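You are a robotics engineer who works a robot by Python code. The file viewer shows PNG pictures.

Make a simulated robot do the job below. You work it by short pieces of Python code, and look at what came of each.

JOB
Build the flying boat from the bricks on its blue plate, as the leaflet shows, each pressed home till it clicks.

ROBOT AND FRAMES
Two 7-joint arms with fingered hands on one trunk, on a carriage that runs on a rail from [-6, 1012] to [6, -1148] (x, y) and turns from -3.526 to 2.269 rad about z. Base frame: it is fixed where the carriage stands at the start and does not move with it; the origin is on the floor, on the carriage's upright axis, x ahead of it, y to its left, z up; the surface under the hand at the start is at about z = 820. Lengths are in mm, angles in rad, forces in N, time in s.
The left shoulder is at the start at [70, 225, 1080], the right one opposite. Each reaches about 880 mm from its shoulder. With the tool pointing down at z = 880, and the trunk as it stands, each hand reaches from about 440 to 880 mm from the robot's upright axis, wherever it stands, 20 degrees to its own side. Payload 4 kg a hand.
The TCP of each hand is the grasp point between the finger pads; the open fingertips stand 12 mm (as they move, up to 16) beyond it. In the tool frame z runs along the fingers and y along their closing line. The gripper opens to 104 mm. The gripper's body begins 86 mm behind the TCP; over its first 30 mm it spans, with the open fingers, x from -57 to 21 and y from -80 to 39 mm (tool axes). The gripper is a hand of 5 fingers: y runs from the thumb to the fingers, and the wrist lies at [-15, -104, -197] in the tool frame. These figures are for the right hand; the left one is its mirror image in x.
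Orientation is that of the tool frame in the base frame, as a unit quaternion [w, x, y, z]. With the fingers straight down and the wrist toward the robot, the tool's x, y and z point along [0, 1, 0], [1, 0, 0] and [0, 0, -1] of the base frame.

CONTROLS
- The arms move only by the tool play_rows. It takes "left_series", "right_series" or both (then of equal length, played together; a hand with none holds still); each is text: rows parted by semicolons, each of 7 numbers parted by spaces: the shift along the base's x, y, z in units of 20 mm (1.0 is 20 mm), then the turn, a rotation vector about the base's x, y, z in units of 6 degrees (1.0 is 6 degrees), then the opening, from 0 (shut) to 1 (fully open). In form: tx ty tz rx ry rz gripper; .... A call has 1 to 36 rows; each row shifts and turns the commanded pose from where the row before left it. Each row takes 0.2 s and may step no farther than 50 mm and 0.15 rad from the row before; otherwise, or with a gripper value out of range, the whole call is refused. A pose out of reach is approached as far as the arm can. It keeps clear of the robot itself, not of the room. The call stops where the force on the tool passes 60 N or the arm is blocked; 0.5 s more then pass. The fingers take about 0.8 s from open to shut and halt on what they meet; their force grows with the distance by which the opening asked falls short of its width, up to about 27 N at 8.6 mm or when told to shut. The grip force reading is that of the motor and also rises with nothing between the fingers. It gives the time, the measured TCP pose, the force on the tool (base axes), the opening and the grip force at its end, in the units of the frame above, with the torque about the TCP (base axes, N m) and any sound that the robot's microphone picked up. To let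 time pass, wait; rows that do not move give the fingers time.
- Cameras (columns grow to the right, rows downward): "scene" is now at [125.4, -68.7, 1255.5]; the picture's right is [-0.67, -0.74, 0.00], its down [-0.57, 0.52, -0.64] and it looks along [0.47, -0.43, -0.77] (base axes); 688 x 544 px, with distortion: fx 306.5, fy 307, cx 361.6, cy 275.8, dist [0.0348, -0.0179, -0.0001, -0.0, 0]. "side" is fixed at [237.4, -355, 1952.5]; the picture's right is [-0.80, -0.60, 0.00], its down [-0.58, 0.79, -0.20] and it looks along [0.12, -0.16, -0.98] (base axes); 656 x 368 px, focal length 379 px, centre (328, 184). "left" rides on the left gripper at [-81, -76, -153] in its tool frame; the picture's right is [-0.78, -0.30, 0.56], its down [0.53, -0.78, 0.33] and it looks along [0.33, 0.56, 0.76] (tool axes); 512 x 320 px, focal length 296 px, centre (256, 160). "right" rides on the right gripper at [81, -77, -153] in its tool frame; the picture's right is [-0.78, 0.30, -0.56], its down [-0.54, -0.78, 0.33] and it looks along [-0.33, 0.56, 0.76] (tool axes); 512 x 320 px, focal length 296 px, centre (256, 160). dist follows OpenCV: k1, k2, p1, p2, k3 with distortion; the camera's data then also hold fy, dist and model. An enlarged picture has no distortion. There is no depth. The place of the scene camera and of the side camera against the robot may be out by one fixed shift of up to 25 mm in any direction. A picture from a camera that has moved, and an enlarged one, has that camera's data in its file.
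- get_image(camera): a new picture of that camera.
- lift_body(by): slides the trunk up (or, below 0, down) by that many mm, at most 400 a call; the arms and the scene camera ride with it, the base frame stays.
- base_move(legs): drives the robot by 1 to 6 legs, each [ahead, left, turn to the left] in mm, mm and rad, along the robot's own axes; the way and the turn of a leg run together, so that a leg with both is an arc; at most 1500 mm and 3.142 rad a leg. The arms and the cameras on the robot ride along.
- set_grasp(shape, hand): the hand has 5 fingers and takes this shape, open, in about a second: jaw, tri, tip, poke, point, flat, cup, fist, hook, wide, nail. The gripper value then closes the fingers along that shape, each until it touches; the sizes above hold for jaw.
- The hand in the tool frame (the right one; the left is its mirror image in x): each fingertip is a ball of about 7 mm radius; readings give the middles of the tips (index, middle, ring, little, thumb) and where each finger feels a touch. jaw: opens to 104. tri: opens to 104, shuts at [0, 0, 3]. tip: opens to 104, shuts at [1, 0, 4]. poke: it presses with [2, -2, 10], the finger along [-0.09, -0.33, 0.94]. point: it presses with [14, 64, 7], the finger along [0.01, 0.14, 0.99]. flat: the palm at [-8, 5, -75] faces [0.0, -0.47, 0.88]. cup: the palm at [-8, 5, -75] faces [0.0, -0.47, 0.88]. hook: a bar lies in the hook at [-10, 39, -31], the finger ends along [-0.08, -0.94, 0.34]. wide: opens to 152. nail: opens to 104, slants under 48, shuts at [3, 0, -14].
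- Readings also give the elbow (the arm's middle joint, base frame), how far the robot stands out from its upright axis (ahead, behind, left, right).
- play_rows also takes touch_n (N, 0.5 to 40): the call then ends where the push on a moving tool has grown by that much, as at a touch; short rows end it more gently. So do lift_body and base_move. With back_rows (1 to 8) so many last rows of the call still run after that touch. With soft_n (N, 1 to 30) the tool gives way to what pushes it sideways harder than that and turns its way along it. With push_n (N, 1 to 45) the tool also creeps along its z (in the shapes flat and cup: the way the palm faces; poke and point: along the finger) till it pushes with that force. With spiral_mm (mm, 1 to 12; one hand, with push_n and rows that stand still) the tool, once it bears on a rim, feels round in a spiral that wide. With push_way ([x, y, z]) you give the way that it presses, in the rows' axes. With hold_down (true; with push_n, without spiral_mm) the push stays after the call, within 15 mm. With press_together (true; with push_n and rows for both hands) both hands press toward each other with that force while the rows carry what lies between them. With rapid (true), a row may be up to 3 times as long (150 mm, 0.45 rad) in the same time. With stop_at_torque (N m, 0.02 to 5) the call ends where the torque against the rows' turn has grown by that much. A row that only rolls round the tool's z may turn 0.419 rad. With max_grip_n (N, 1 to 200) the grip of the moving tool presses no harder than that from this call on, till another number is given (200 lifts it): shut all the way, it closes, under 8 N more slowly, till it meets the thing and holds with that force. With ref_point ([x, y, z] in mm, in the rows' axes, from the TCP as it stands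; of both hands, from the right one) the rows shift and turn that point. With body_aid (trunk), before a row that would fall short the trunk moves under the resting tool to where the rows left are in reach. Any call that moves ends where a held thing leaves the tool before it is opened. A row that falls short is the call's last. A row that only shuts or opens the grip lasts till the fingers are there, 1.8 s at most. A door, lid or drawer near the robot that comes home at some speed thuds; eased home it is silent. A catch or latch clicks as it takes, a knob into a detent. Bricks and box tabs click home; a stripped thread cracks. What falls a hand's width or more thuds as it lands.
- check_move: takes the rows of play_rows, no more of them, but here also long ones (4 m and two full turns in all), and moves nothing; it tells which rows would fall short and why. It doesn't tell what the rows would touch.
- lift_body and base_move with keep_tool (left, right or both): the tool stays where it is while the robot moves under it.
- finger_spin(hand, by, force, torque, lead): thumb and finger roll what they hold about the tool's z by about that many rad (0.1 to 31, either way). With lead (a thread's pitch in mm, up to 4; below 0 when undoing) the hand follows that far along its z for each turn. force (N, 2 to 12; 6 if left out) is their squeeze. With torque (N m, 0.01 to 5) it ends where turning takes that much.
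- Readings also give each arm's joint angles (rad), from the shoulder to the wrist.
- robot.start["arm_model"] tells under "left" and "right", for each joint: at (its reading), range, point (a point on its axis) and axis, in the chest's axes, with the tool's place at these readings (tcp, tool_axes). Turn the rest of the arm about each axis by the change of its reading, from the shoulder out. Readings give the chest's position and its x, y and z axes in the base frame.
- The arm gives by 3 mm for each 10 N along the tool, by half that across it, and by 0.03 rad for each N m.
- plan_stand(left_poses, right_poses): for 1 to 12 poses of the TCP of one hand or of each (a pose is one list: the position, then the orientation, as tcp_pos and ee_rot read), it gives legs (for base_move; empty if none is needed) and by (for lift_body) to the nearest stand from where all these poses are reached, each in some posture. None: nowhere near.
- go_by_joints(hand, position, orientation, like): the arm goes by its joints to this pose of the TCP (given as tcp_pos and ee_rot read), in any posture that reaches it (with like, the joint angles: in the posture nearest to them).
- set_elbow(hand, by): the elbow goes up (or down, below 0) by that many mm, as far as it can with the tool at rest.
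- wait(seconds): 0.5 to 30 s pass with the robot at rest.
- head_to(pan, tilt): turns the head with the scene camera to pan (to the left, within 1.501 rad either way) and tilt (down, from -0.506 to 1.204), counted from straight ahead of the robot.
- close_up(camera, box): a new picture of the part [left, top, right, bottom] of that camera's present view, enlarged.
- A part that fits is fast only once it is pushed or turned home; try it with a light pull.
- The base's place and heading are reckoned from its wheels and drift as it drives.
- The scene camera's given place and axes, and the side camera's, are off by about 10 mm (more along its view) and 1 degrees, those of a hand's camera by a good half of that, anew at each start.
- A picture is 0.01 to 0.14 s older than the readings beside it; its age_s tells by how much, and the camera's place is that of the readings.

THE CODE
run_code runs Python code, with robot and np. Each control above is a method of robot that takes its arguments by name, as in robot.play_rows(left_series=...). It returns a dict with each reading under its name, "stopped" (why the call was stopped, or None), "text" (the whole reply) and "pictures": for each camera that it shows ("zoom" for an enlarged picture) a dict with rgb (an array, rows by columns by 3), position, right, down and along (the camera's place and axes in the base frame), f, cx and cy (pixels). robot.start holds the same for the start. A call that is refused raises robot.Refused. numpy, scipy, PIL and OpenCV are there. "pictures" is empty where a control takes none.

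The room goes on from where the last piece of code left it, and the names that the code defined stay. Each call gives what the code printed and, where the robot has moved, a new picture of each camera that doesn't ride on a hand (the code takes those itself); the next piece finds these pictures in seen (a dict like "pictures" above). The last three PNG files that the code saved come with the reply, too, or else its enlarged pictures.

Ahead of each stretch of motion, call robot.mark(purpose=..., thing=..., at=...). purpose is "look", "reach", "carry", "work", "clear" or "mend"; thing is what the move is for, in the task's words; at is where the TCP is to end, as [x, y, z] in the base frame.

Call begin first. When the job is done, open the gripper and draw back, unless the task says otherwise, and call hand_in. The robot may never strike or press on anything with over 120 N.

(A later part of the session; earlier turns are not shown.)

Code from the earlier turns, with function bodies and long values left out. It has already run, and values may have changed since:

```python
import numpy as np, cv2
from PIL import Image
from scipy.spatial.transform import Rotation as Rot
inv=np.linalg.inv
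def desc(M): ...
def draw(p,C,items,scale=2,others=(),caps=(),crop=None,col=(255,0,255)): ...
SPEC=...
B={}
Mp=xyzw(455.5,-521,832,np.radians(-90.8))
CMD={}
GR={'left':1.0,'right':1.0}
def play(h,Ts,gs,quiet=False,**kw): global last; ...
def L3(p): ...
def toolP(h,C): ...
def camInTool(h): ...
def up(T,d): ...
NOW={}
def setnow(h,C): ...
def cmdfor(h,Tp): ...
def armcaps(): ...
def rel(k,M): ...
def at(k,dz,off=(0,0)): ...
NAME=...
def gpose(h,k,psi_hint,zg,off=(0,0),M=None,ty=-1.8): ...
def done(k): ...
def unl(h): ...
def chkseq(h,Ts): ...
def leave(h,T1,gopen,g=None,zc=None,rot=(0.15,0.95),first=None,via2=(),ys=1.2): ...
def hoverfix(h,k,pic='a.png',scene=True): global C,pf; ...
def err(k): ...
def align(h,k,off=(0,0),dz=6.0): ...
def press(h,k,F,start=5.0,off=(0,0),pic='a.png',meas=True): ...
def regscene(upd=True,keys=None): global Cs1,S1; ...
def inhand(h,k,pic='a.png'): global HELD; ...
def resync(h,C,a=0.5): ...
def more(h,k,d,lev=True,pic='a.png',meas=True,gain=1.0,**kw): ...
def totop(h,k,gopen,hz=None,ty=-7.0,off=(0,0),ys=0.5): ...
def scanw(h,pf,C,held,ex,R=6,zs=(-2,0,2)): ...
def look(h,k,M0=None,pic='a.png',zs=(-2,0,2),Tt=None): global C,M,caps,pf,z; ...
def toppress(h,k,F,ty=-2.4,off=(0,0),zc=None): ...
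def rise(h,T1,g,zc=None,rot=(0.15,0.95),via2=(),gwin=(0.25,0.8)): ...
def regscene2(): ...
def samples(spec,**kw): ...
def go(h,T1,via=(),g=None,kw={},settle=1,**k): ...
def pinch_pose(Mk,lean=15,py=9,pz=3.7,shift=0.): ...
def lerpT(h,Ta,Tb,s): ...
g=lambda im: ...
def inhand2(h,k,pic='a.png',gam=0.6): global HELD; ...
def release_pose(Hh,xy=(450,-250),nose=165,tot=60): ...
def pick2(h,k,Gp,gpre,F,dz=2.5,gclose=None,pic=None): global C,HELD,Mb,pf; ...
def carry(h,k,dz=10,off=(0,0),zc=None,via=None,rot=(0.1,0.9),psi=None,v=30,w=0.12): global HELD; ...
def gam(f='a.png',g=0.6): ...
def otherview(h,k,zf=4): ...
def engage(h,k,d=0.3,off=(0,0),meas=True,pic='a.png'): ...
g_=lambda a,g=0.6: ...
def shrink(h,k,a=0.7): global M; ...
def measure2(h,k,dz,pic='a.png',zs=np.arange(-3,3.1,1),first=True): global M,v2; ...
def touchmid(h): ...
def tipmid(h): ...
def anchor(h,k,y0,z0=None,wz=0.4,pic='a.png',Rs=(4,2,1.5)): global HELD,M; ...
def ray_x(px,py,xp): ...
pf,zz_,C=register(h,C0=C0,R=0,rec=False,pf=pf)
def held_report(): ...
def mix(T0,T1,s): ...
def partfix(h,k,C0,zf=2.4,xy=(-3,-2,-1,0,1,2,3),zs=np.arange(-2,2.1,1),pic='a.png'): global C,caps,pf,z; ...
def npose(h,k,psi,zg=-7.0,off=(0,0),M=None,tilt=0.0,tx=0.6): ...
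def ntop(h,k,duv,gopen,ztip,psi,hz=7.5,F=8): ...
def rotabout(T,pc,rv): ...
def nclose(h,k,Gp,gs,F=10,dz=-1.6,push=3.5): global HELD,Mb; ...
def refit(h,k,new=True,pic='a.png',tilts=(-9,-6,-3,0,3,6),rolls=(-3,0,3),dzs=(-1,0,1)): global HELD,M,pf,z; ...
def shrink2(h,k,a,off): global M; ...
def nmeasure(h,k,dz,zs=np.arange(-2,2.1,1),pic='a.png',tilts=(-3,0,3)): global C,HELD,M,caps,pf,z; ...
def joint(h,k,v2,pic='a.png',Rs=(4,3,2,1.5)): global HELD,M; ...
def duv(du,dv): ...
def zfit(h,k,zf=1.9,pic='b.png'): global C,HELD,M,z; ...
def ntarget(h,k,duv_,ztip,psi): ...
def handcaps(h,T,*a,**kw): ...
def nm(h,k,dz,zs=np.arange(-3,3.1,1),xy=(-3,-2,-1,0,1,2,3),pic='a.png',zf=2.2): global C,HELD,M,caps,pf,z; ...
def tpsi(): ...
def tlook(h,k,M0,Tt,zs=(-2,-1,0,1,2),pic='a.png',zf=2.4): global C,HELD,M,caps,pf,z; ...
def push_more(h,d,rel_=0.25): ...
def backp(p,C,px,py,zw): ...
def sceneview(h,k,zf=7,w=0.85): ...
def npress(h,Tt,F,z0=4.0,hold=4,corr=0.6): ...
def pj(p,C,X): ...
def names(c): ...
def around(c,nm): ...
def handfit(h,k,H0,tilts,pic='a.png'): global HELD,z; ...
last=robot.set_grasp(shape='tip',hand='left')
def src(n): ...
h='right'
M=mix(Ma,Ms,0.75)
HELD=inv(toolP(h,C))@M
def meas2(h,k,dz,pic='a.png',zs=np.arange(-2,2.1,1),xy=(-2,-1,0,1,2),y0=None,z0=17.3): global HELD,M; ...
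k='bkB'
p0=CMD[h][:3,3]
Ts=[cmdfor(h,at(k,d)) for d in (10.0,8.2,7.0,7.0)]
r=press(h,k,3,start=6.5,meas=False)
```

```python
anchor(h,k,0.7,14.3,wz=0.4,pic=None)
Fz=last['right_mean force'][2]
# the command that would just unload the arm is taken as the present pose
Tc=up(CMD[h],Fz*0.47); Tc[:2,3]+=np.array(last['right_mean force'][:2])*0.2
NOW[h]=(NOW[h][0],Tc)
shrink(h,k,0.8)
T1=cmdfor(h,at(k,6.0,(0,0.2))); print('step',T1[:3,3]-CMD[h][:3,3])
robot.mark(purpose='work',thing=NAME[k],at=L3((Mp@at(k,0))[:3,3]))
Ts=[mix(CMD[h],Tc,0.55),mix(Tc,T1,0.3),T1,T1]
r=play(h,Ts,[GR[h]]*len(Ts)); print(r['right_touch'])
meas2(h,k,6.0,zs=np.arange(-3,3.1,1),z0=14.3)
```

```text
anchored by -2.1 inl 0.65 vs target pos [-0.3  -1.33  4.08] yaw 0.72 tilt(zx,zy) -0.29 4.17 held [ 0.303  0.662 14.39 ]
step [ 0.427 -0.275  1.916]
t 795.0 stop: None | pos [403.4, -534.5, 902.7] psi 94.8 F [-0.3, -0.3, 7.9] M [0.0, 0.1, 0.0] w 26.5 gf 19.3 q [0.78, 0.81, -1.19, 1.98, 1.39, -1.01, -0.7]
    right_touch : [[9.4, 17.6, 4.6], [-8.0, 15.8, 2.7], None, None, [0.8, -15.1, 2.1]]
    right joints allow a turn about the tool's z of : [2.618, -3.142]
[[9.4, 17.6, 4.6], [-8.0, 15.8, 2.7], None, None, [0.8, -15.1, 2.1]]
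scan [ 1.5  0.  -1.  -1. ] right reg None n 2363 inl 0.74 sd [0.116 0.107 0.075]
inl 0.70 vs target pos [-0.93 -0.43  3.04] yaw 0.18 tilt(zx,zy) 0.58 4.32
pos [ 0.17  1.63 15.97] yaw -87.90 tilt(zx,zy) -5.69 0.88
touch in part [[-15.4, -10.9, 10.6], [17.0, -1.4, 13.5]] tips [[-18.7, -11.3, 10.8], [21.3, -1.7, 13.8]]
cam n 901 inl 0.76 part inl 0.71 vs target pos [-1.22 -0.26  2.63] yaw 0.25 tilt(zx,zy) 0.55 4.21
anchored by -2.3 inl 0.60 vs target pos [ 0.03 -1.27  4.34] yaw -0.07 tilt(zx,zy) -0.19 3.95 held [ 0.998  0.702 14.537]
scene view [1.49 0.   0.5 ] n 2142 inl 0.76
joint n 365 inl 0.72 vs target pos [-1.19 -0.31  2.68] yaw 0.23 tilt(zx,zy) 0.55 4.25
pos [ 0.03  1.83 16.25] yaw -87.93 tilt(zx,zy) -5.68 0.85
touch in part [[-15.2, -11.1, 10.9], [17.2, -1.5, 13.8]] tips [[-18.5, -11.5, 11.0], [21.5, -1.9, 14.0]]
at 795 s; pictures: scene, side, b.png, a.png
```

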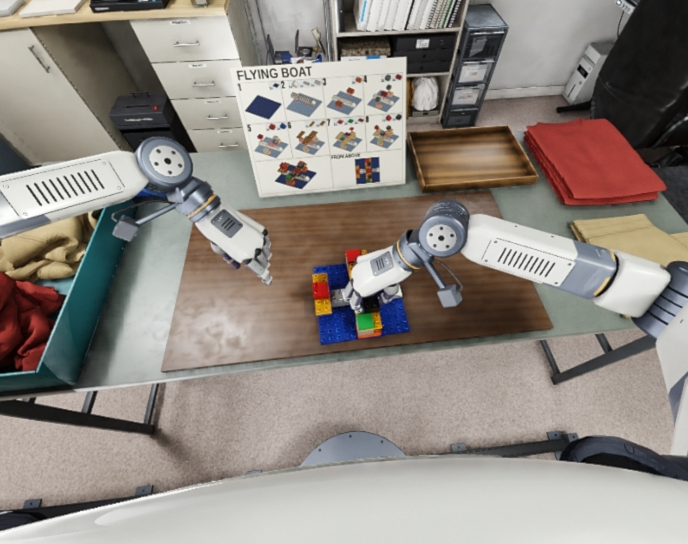

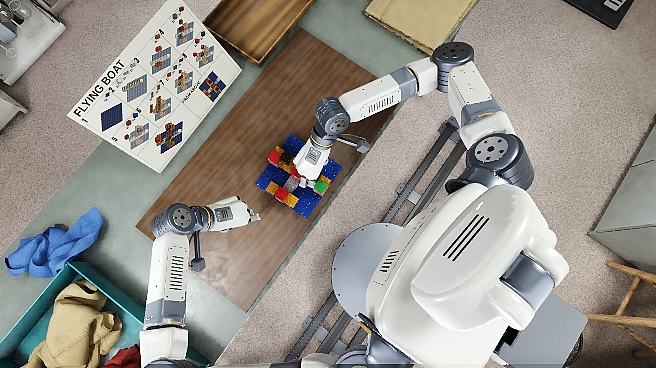

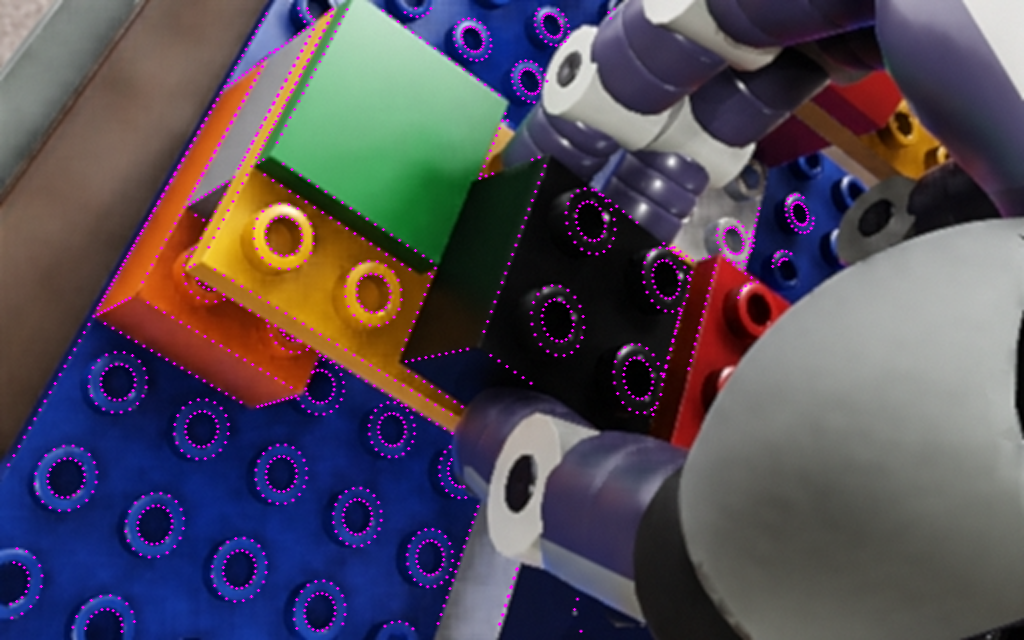

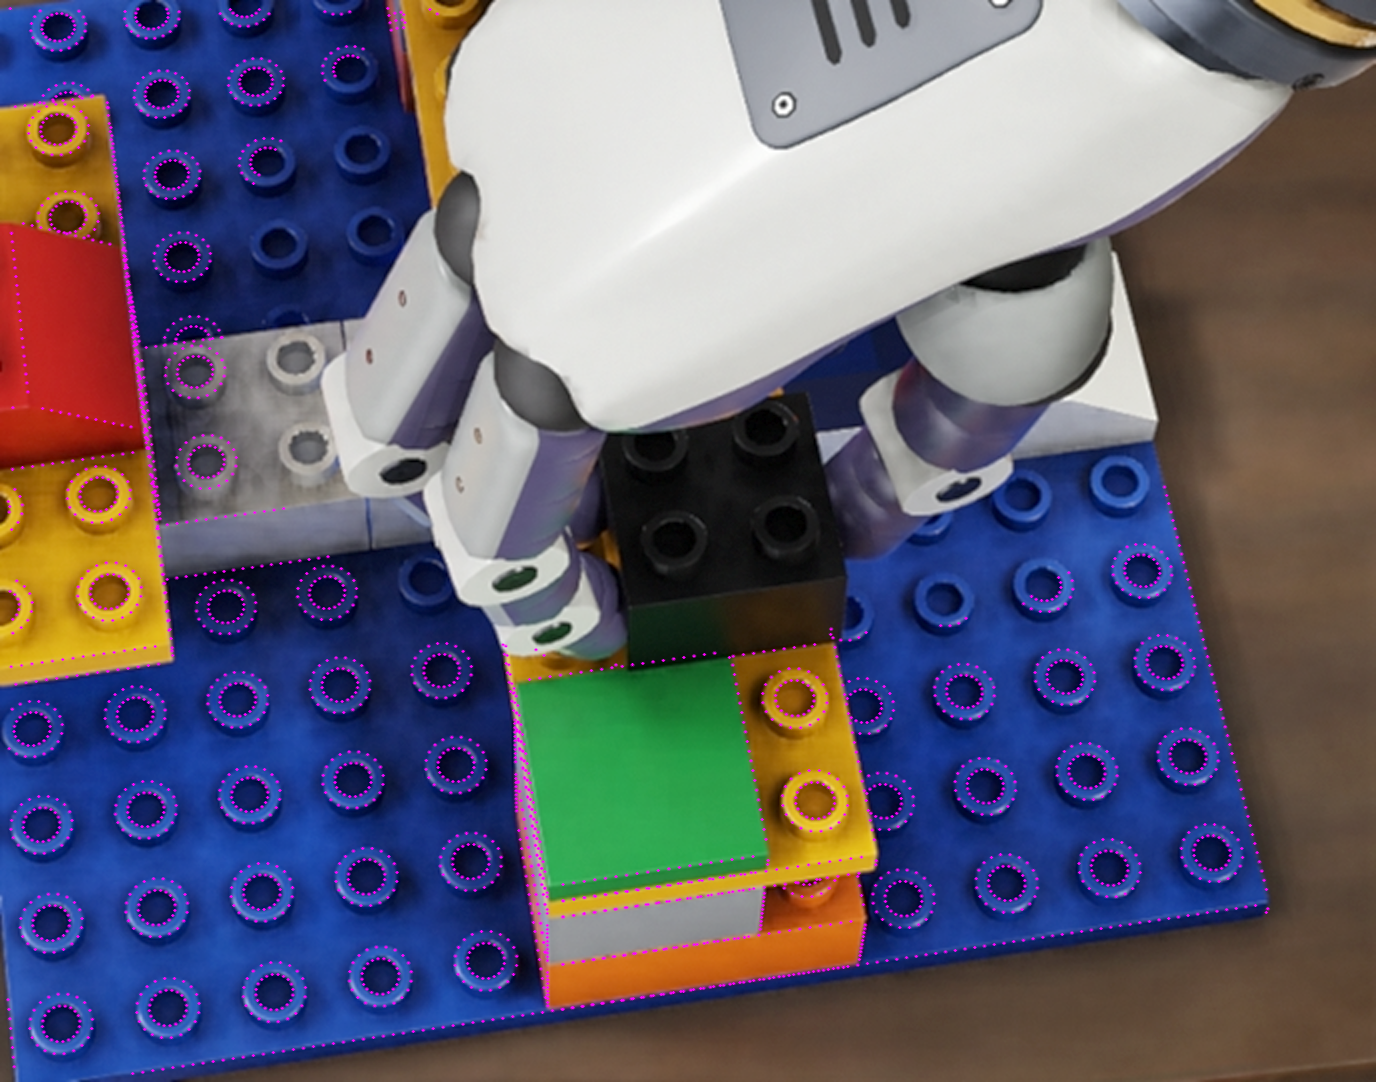

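```python
anchor(h,k,0.7,14.3,wz=0.4,pic=None)
Tt=toolP(h,C); d=(inv(Tt)@M)[:3,3]-camInTool(h)[:3,3]; d/=np.linalg.norm(d); dv=Tt[:3,:3]@d
M[:3,3]+=dv*(5.0-rel(k,M)[2,3])/dv[2]; HELD=inv(Tt)@M; print('by its resting height',desc(rel(k,M)),'| held',desc(HELD)); Hgeo=HELD.copy()
Fz=last['right_force'][2]; Tc=up(CMD[h],Fz*0.47)
shrink(h,k,0.9); NOW[h]=(NOW[h][0],Tc)
T1=cmdfor(h,at(k,7.0,(0,0.15))); print('step',T1[:3,3]-CMD[h][:3,3],np.degrees(Rot.from_matrix(T1[:3,:3]@CMD[h][:3,:3].T).as_rotvec()))
Tm=up(Tc,1.8)
r=play(h,[mix(CMD[h],Tc,0.7),Tm,mix(Tm,T1,0.6),T1,T1],[GR[h]]*5); print(r['right_touch'])
nm(h,k,7.0,zs=np.arange(-3,3.1,1),xy=(-2,-1,0,1,2),pic=None)
anchor(h,k,Hgeo[1,3],Hgeo[2,3],wz=0.4,pic='b.png'); Ma=M.copy()
v2=sceneview(h,k)
Image.fromarray(g_(draw(v2[0],v2[1],[(SPEC[k],M)]),0.75)).save('a.png')
```

```text
anchored by -2.4 inl 0.58 vs target pos [ 0.09 -1.32  4.43] yaw -0.09 tilt(zx,zy) -0.22 3.94 held [ 1.052  0.64  14.446]
by its resting height pos [ 0.38 -1.64  5.  ] yaw -0.09 tilt(zx,zy) -0.22 3.94 | held pos [ 1.36  0.38 13.86] yaw -87.62 tilt(zx,zy) -5.40 1.63
step [0.749 0.326 5.742] [ 0.376 -3.535  0.086]
t 796.2 stop: None | pos [404.3, -533.5, 904.7] psi 94.8 F [0.0, 1.0, -1.0] M [-0.04, 0.0, 0.0] w 26.5 gf 18.7 q [0.77, 0.82, -1.19, 2.03, 1.32, -0.97, -0.68]
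    right_touch : [[9.5, 17.1, 3.6], [-8.6, 16.7, 3.4], None, None, [0.8, -14.6, 2.0]]
    right joints allow a turn about the tool's z of : [2.618, -3.491]
[[9.5, 17.1, 3.6], [-8.6, 16.7, 3.4], None, None, [0.8, -14.6, 2.0]]
scan [ 1.53  0.    0.   -1.  ] right reg None n 2789 inl 0.75 sd [0.12  0.106 0.073]
inl 0.69 vs target pos [-0.39  1.99  5.03] yaw -0.38 tilt(zx,zy) 0.28 -6.05
pos [-0.32  0.91 15.33] yaw -87.47 tilt(zx,zy) 0.38 1.40
touch in part [[-15.4, -10.4, 12.2], [15.9, -0.3, 13.0]] tips [[-19.3, -10.8, 11.4], [20.7, -0.6, 13.1]]
cam n 929 inl 0.71 part inl 0.72 vs target pos [-0.94  2.48  4.21] yaw -0.34 tilt(zx,zy) 0.52 -6.07
anchored by -2.2 inl 0.68 vs target pos [0.36 1.4  5.72] yaw -0.83 tilt(zx,zy) -0.53 -6.18 held [ 0.248  0.159 14.407]
scene view [1.48 0.   1.  ] n 2194 inl 0.76
at 796 s; pictures: scene, side, b.png, a.png
```

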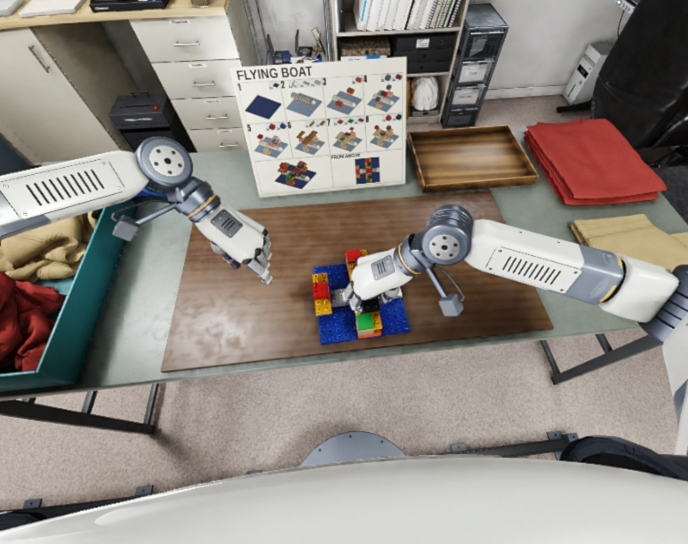

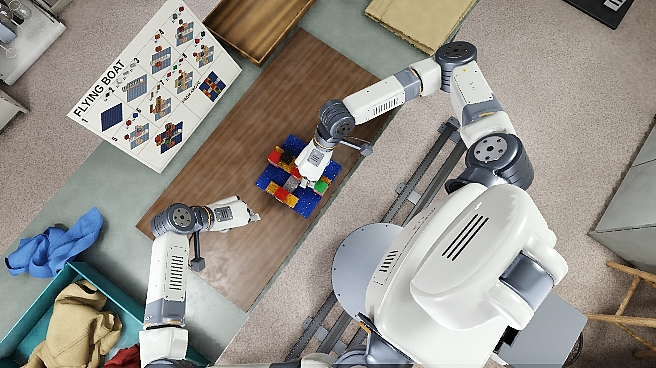

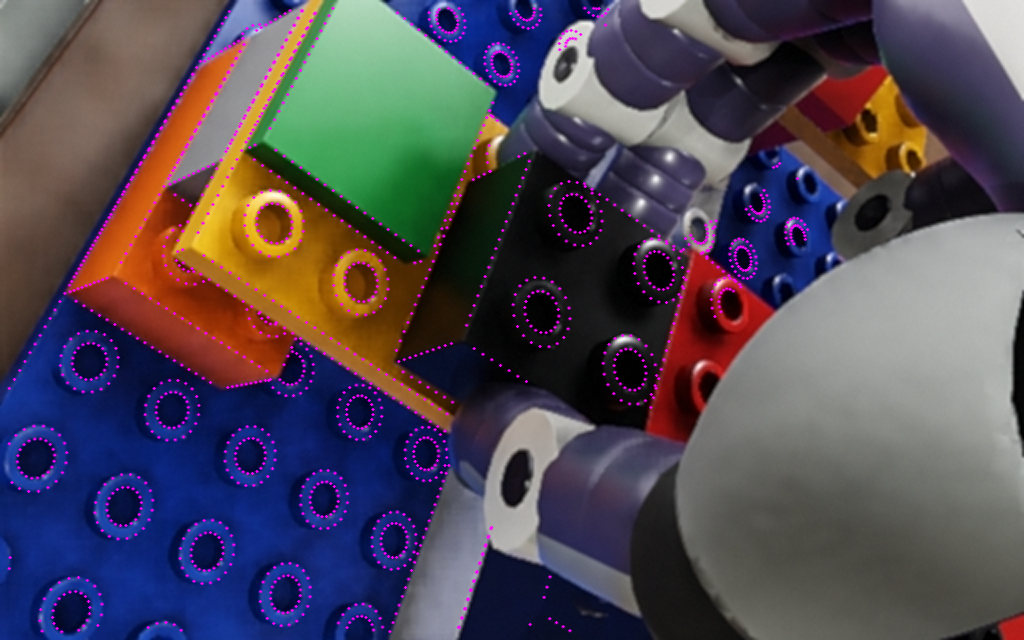

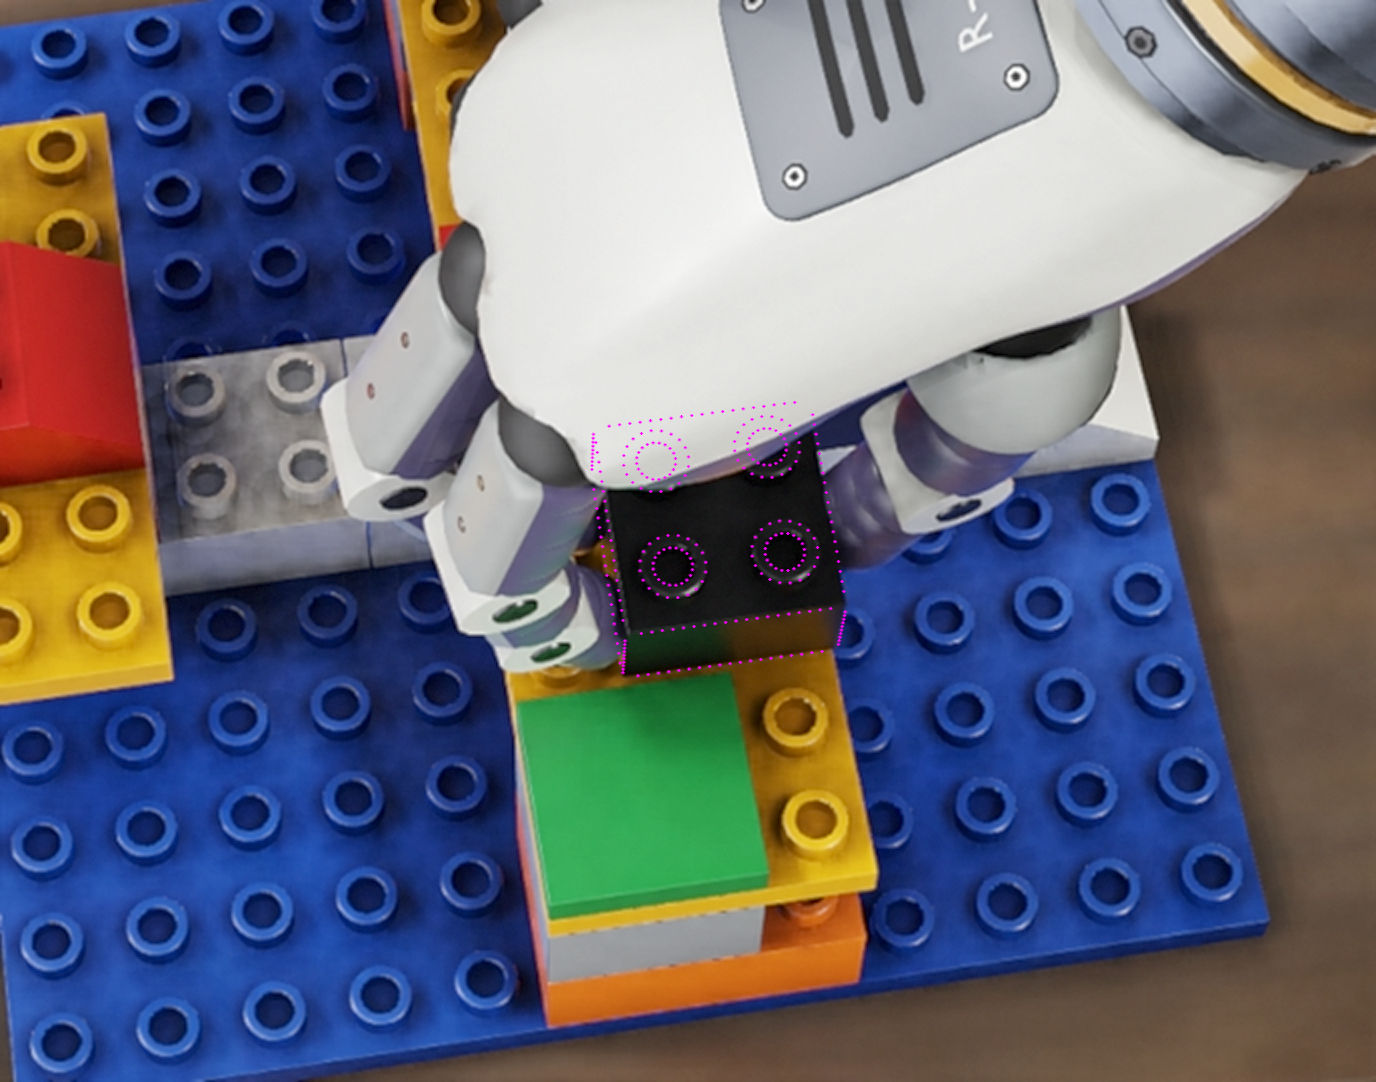

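```python
M[2,3]+=0.4; HELD=inv(toolP(h,C))@M; setnow(h,C)
T1=cmdfor(h,at(k,5.6,(0,0.5))); print('step',T1[:3,3]-CMD[h][:3,3],np.degrees(Rot.from_matrix(T1[:3,:3]@CMD[h][:3,:3].T).as_rotvec()))
T0=CMD[h].copy()
r=play(h,[mix(T0,T1,s) for s in (0.3,0.65,0.9,1,1)],[GR[h]]*5); print(r['right_touch'])
nm(h,k,5.6,zs=np.arange(-3,3.1,1),xy=(-2,-1,0,1,2),pic=None)
anchor(h,k,0.35,14.3,wz=0.4,pic='b.png'); Ma=M.copy()
v2=sceneview(h,k)
Image.fromarray(g_(draw(v2[0],v2[1],[(SPEC[k],M)]),0.75)).save('a.png')
```

```text
step [ 0.602  0.271 -0.483] [0.177 6.206 0.819]
t 797.4 stop: None | pos [406.6, -534.9, 904.3] psi 95.7 F [-0.4, 0.4, -0.4] M [0.0, 0.02, -0.01] w 26.4 gf 18.9 q [0.79, 0.79, -1.18, 1.94, 1.46, -1.04, -0.74]
    right_touch : [[8.6, 17.2, 3.7], [-8.2, 16.1, 3.0], None, None, [0.7, -14.5, 2.0]]
    right joints allow a turn about the tool's z of : [2.094, -2.967]
[[8.6, 17.2, 3.7], [-8.2, 16.1, 3.0], None, None, [0.7, -14.5, 2.0]]
scan [1.55 0.   1.   1.  ] right reg None n 2438 inl 0.74 sd [0.114 0.105 0.073]
inl 0.74 vs target pos [-0.38  1.63  5.72] yaw 0.18 tilt(zx,zy) 0.75 -0.08
pos [-0.24  0.61 14.91] yaw -87.20 tilt(zx,zy) 0.69 1.61
touch in part [[-15.8, -9.5, 11.8], [15.5, -0.0, 12.5]] tips [[-19.5, -10.8, 11.1], [20.4, -0.4, 12.7]]
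cam n 916 inl 0.79 part inl 0.70 vs target pos [-1.63  2.35  4.04] yaw 0.64 tilt(zx,zy) 1.34 0.68
anchored by -2.7 inl 0.78 vs target pos [-0.01  1.44  6.13] yaw 0.03 tilt(zx,zy) 0.31 -0.43 held [-0.056  0.262 14.515]
scene view [1.54 0.   1.  ] n 2238 inl 0.75
at 797 s; pictures: scene, side, b.png, a.png
```

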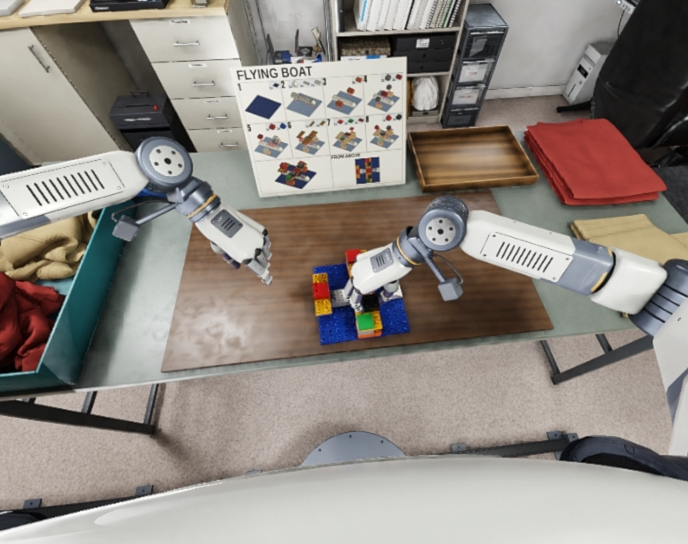

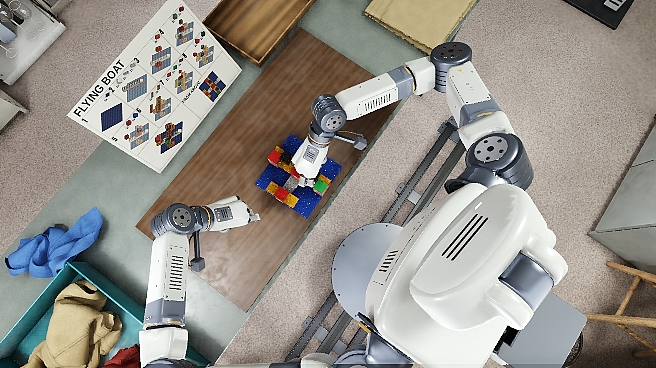

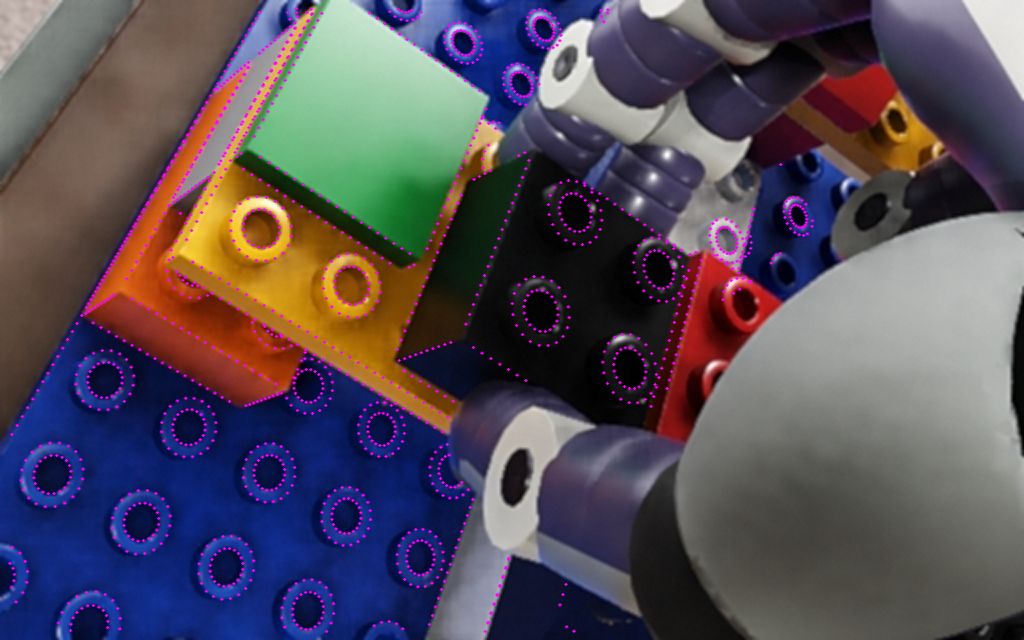

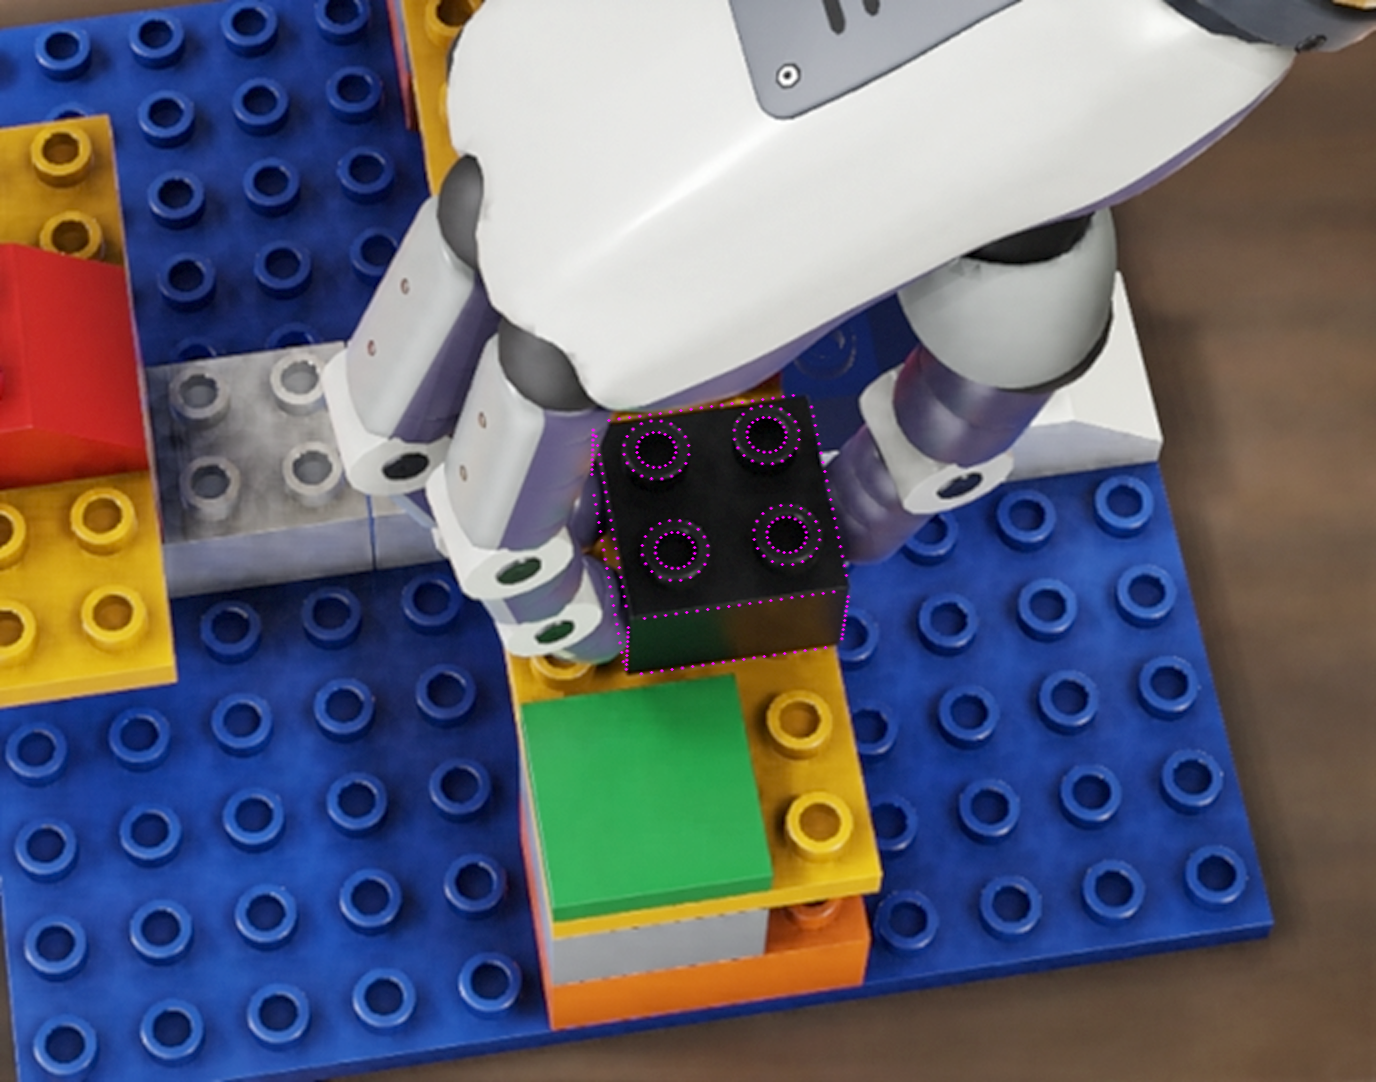

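```python
Ts=[cmdfor(h,at(k,d,(0,o))) for d,o in ((5.2,0.9),(4.6,0.45),(3.6,0.3),(2.4,0.3),(1.2,0.3),(0.6,0.3),(0.6,0.3))]
r=play(h,Ts,[GR[h]]*len(Ts)); print(r['right_touch'], 'heard' in r['text'] and r['text'].split('heard')[1])
def meas3(dz,y0=0.35,z0=14.0):
    global Ma
    nm(h,k,dz,zs=np.arange(-3,3.1,1),xy=(-2,-1,0,1,2),pic=None)
    anchor(h,k,y0,z0,wz=0.4,pic='b.png'); Ma=M.copy()
    v2=sceneview(h,k)
    Image.fromarray(g_(draw(v2[0],v2[1],[(SPEC[k],M)]),0.75)).save('a.png')
meas3(3.0)
```

```text
t 798.9 stop: None | pos [404.7, -533.6, 899.9] psi 95.6 F [-1.0, -0.3, 5.2] M [-0.07, -0.02, -0.04] w 26.4 gf 18.7 q [0.79, 0.78, -1.18, 1.94, 1.46, -1.04, -0.74]
    right_touch : [[8.4, 18.1, 4.7], [-9.3, 16.2, 3.3], None, None, [-0.6, -14.6, 3.0]]
    right joints allow a turn about the tool's z of : [2.094, -2.967]
[[8.4, 18.1, 4.7], [-9.3, 16.2, 3.3], None, None, [-0.6, -14.6, 3.0]] False
scan [ 1.52  0.    0.   -1.  ] right reg None n 2099 inl 0.76 sd [0.131 0.115 0.081]
inl 0.70 vs target pos [-0.91  0.93  1.52] yaw 0.17 tilt(zx,zy) 1.47 0.35
pos [-1.17  1.05 15.52] yaw -87.29 tilt(zx,zy) 0.74 0.50
touch in part [[-16.5, -10.2, 11.1], [15.8, 0.3, 12.4]] tips [[-19.0, -10.4, 11.7], [20.7, -0.1, 11.7]]
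cam n 881 inl 0.81 part inl 0.71 vs target pos [-1.51  1.29  0.61] yaw 0.37 tilt(zx,zy) 1.58 1.07
anchored by -2.6 inl 0.69 vs target pos [0.02 0.3  2.55] yaw -0.01 tilt(zx,zy) 0.52 0.25 held [-0.487  0.167 14.447]
scene view [1.52 0.   1.  ] n 2191 inl 0.76
at 799 s; pictures: scene, side, b.png, a.png
```

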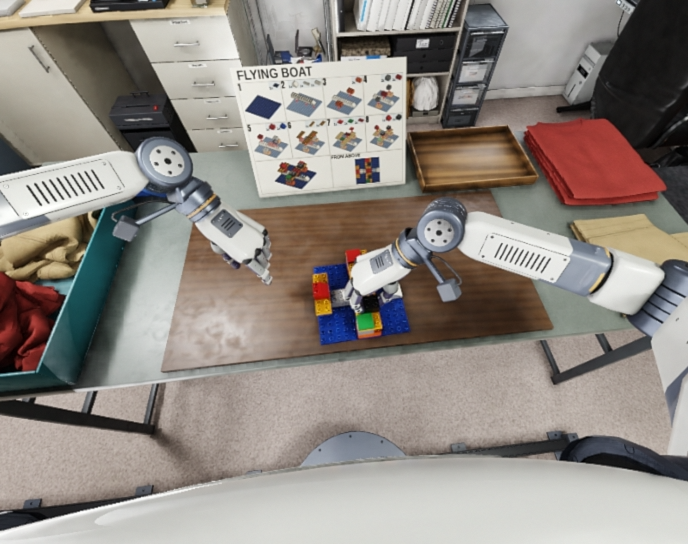

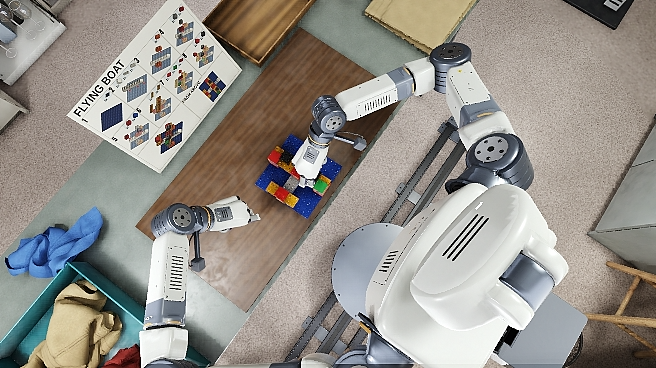

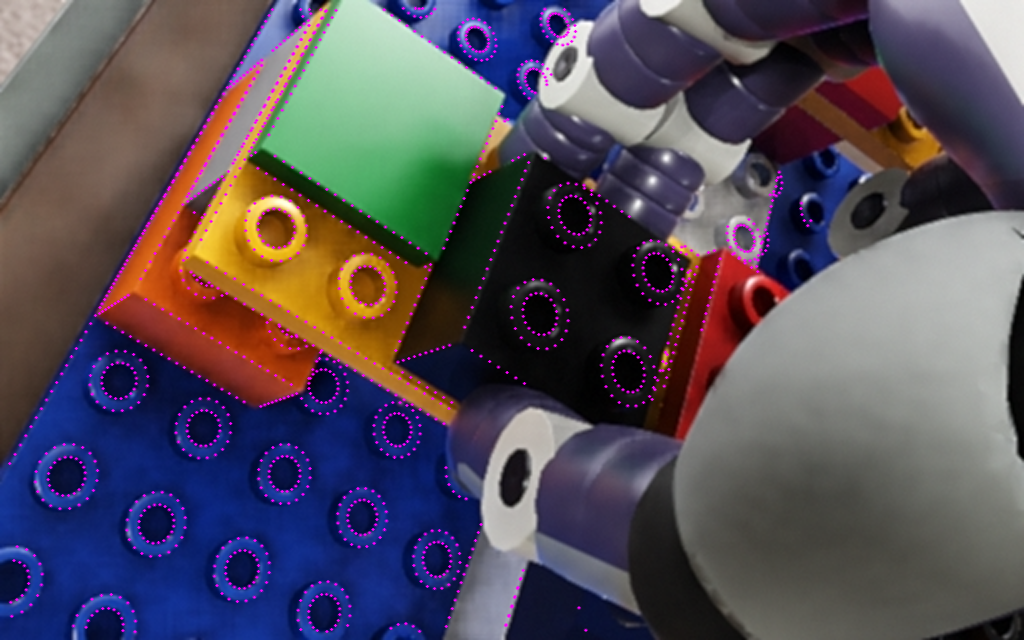

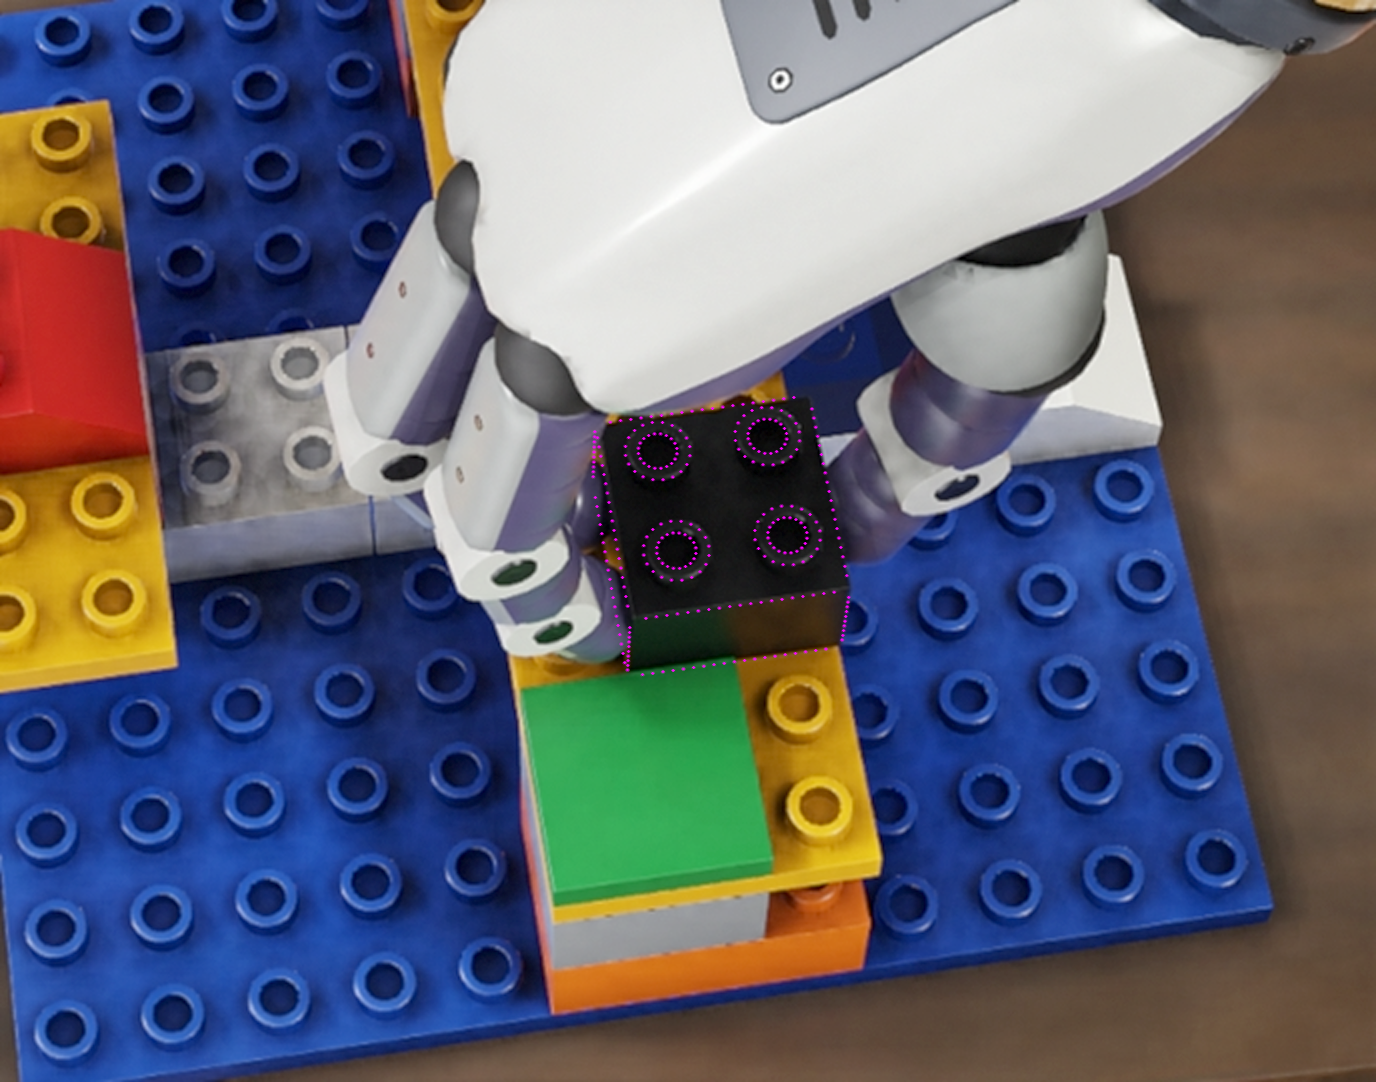

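```python
T0=CMD[h].copy(); Ta=up(T0,2.0); Tb=up(T0,2.4+2.7)
r=play(h,[Ta,Ta,mix(Ta,Tb,0.6),Tb,Tb],[0,0.36,0.36,0.36,0.0],max_grip_n=19); print(r['right_touch'],np.array(r['right_fingertips'])[[0,1,4]].tolist())
HELD[2,3]+=2.7
meas3(3.1,y0=touchmid(h)-0.5,z0=17.0); held_report()
```

```text
t 802.0 stop: None | pos [403.8, -534.7, 903.0] psi 95.6 F [-0.4, 0.6, 0.6] M [-0.02, 0.02, -0.02] w 25.6 gf 18.7 q [0.8, 0.79, -1.18, 1.94, 1.46, -1.05, -0.73]
    right_touch : [[8.1, 15.0, 4.3], [-8.9, 14.3, 2.8], None, None, [0.1, -17.1, 3.0]]
    right joints allow a turn about the tool's z of : [2.094, -2.967]
[[8.1, 15.0, 4.3], [-8.9, 14.3, 2.8], None, None, [0.1, -17.1, 3.0]] [[8.0, 20.1, 4.2], [-9.1, 18.7, 3.2], [-0.7, -21.3, 2.8]]
scan [ 1.56 -1.    0.    0.  ] right reg None n 2157 inl 0.76 sd [0.131 0.116 0.079]
inl 0.73 vs target pos [-0.83  0.93  1.5 ] yaw 0.07 tilt(zx,zy) 1.42 0.25
pos [-1.58 -0.2  18.36] yaw -87.37 tilt(zx,zy) 0.93 0.54
touch in part [[-14.6, -10.1, 14.4], [17.1, -0.7, 15.2]] tips [[-19.7, -10.3, 14.5], [21.2, 0.3, 15.4]]
cam n 890 inl 0.79 part inl 0.74 vs target pos [-1.49  1.38  0.49] yaw 0.22 tilt(zx,zy) 1.59 0.85
anchored by -3.8 inl 0.66 vs target pos [ 0.64 -0.14  3.28] yaw -0.27 tilt(zx,zy) 0.11 0.32 held [-0.443 -1.565 16.596]
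scene view [ 1.52 -1.5   1.  ] n 2195 inl 0.77
pos [-0.44 -1.56 16.6 ] yaw -86.98 tilt(zx,zy) 0.76 1.79
touch in part [[-15.7, -9.2, 12.9], [16.0, 0.5, 13.1]] tips [[-20.8, -9.4, 13.2], [20.1, 1.5, 13.2]]
at 802 s; pictures: scene, side, b.png, a.png
```

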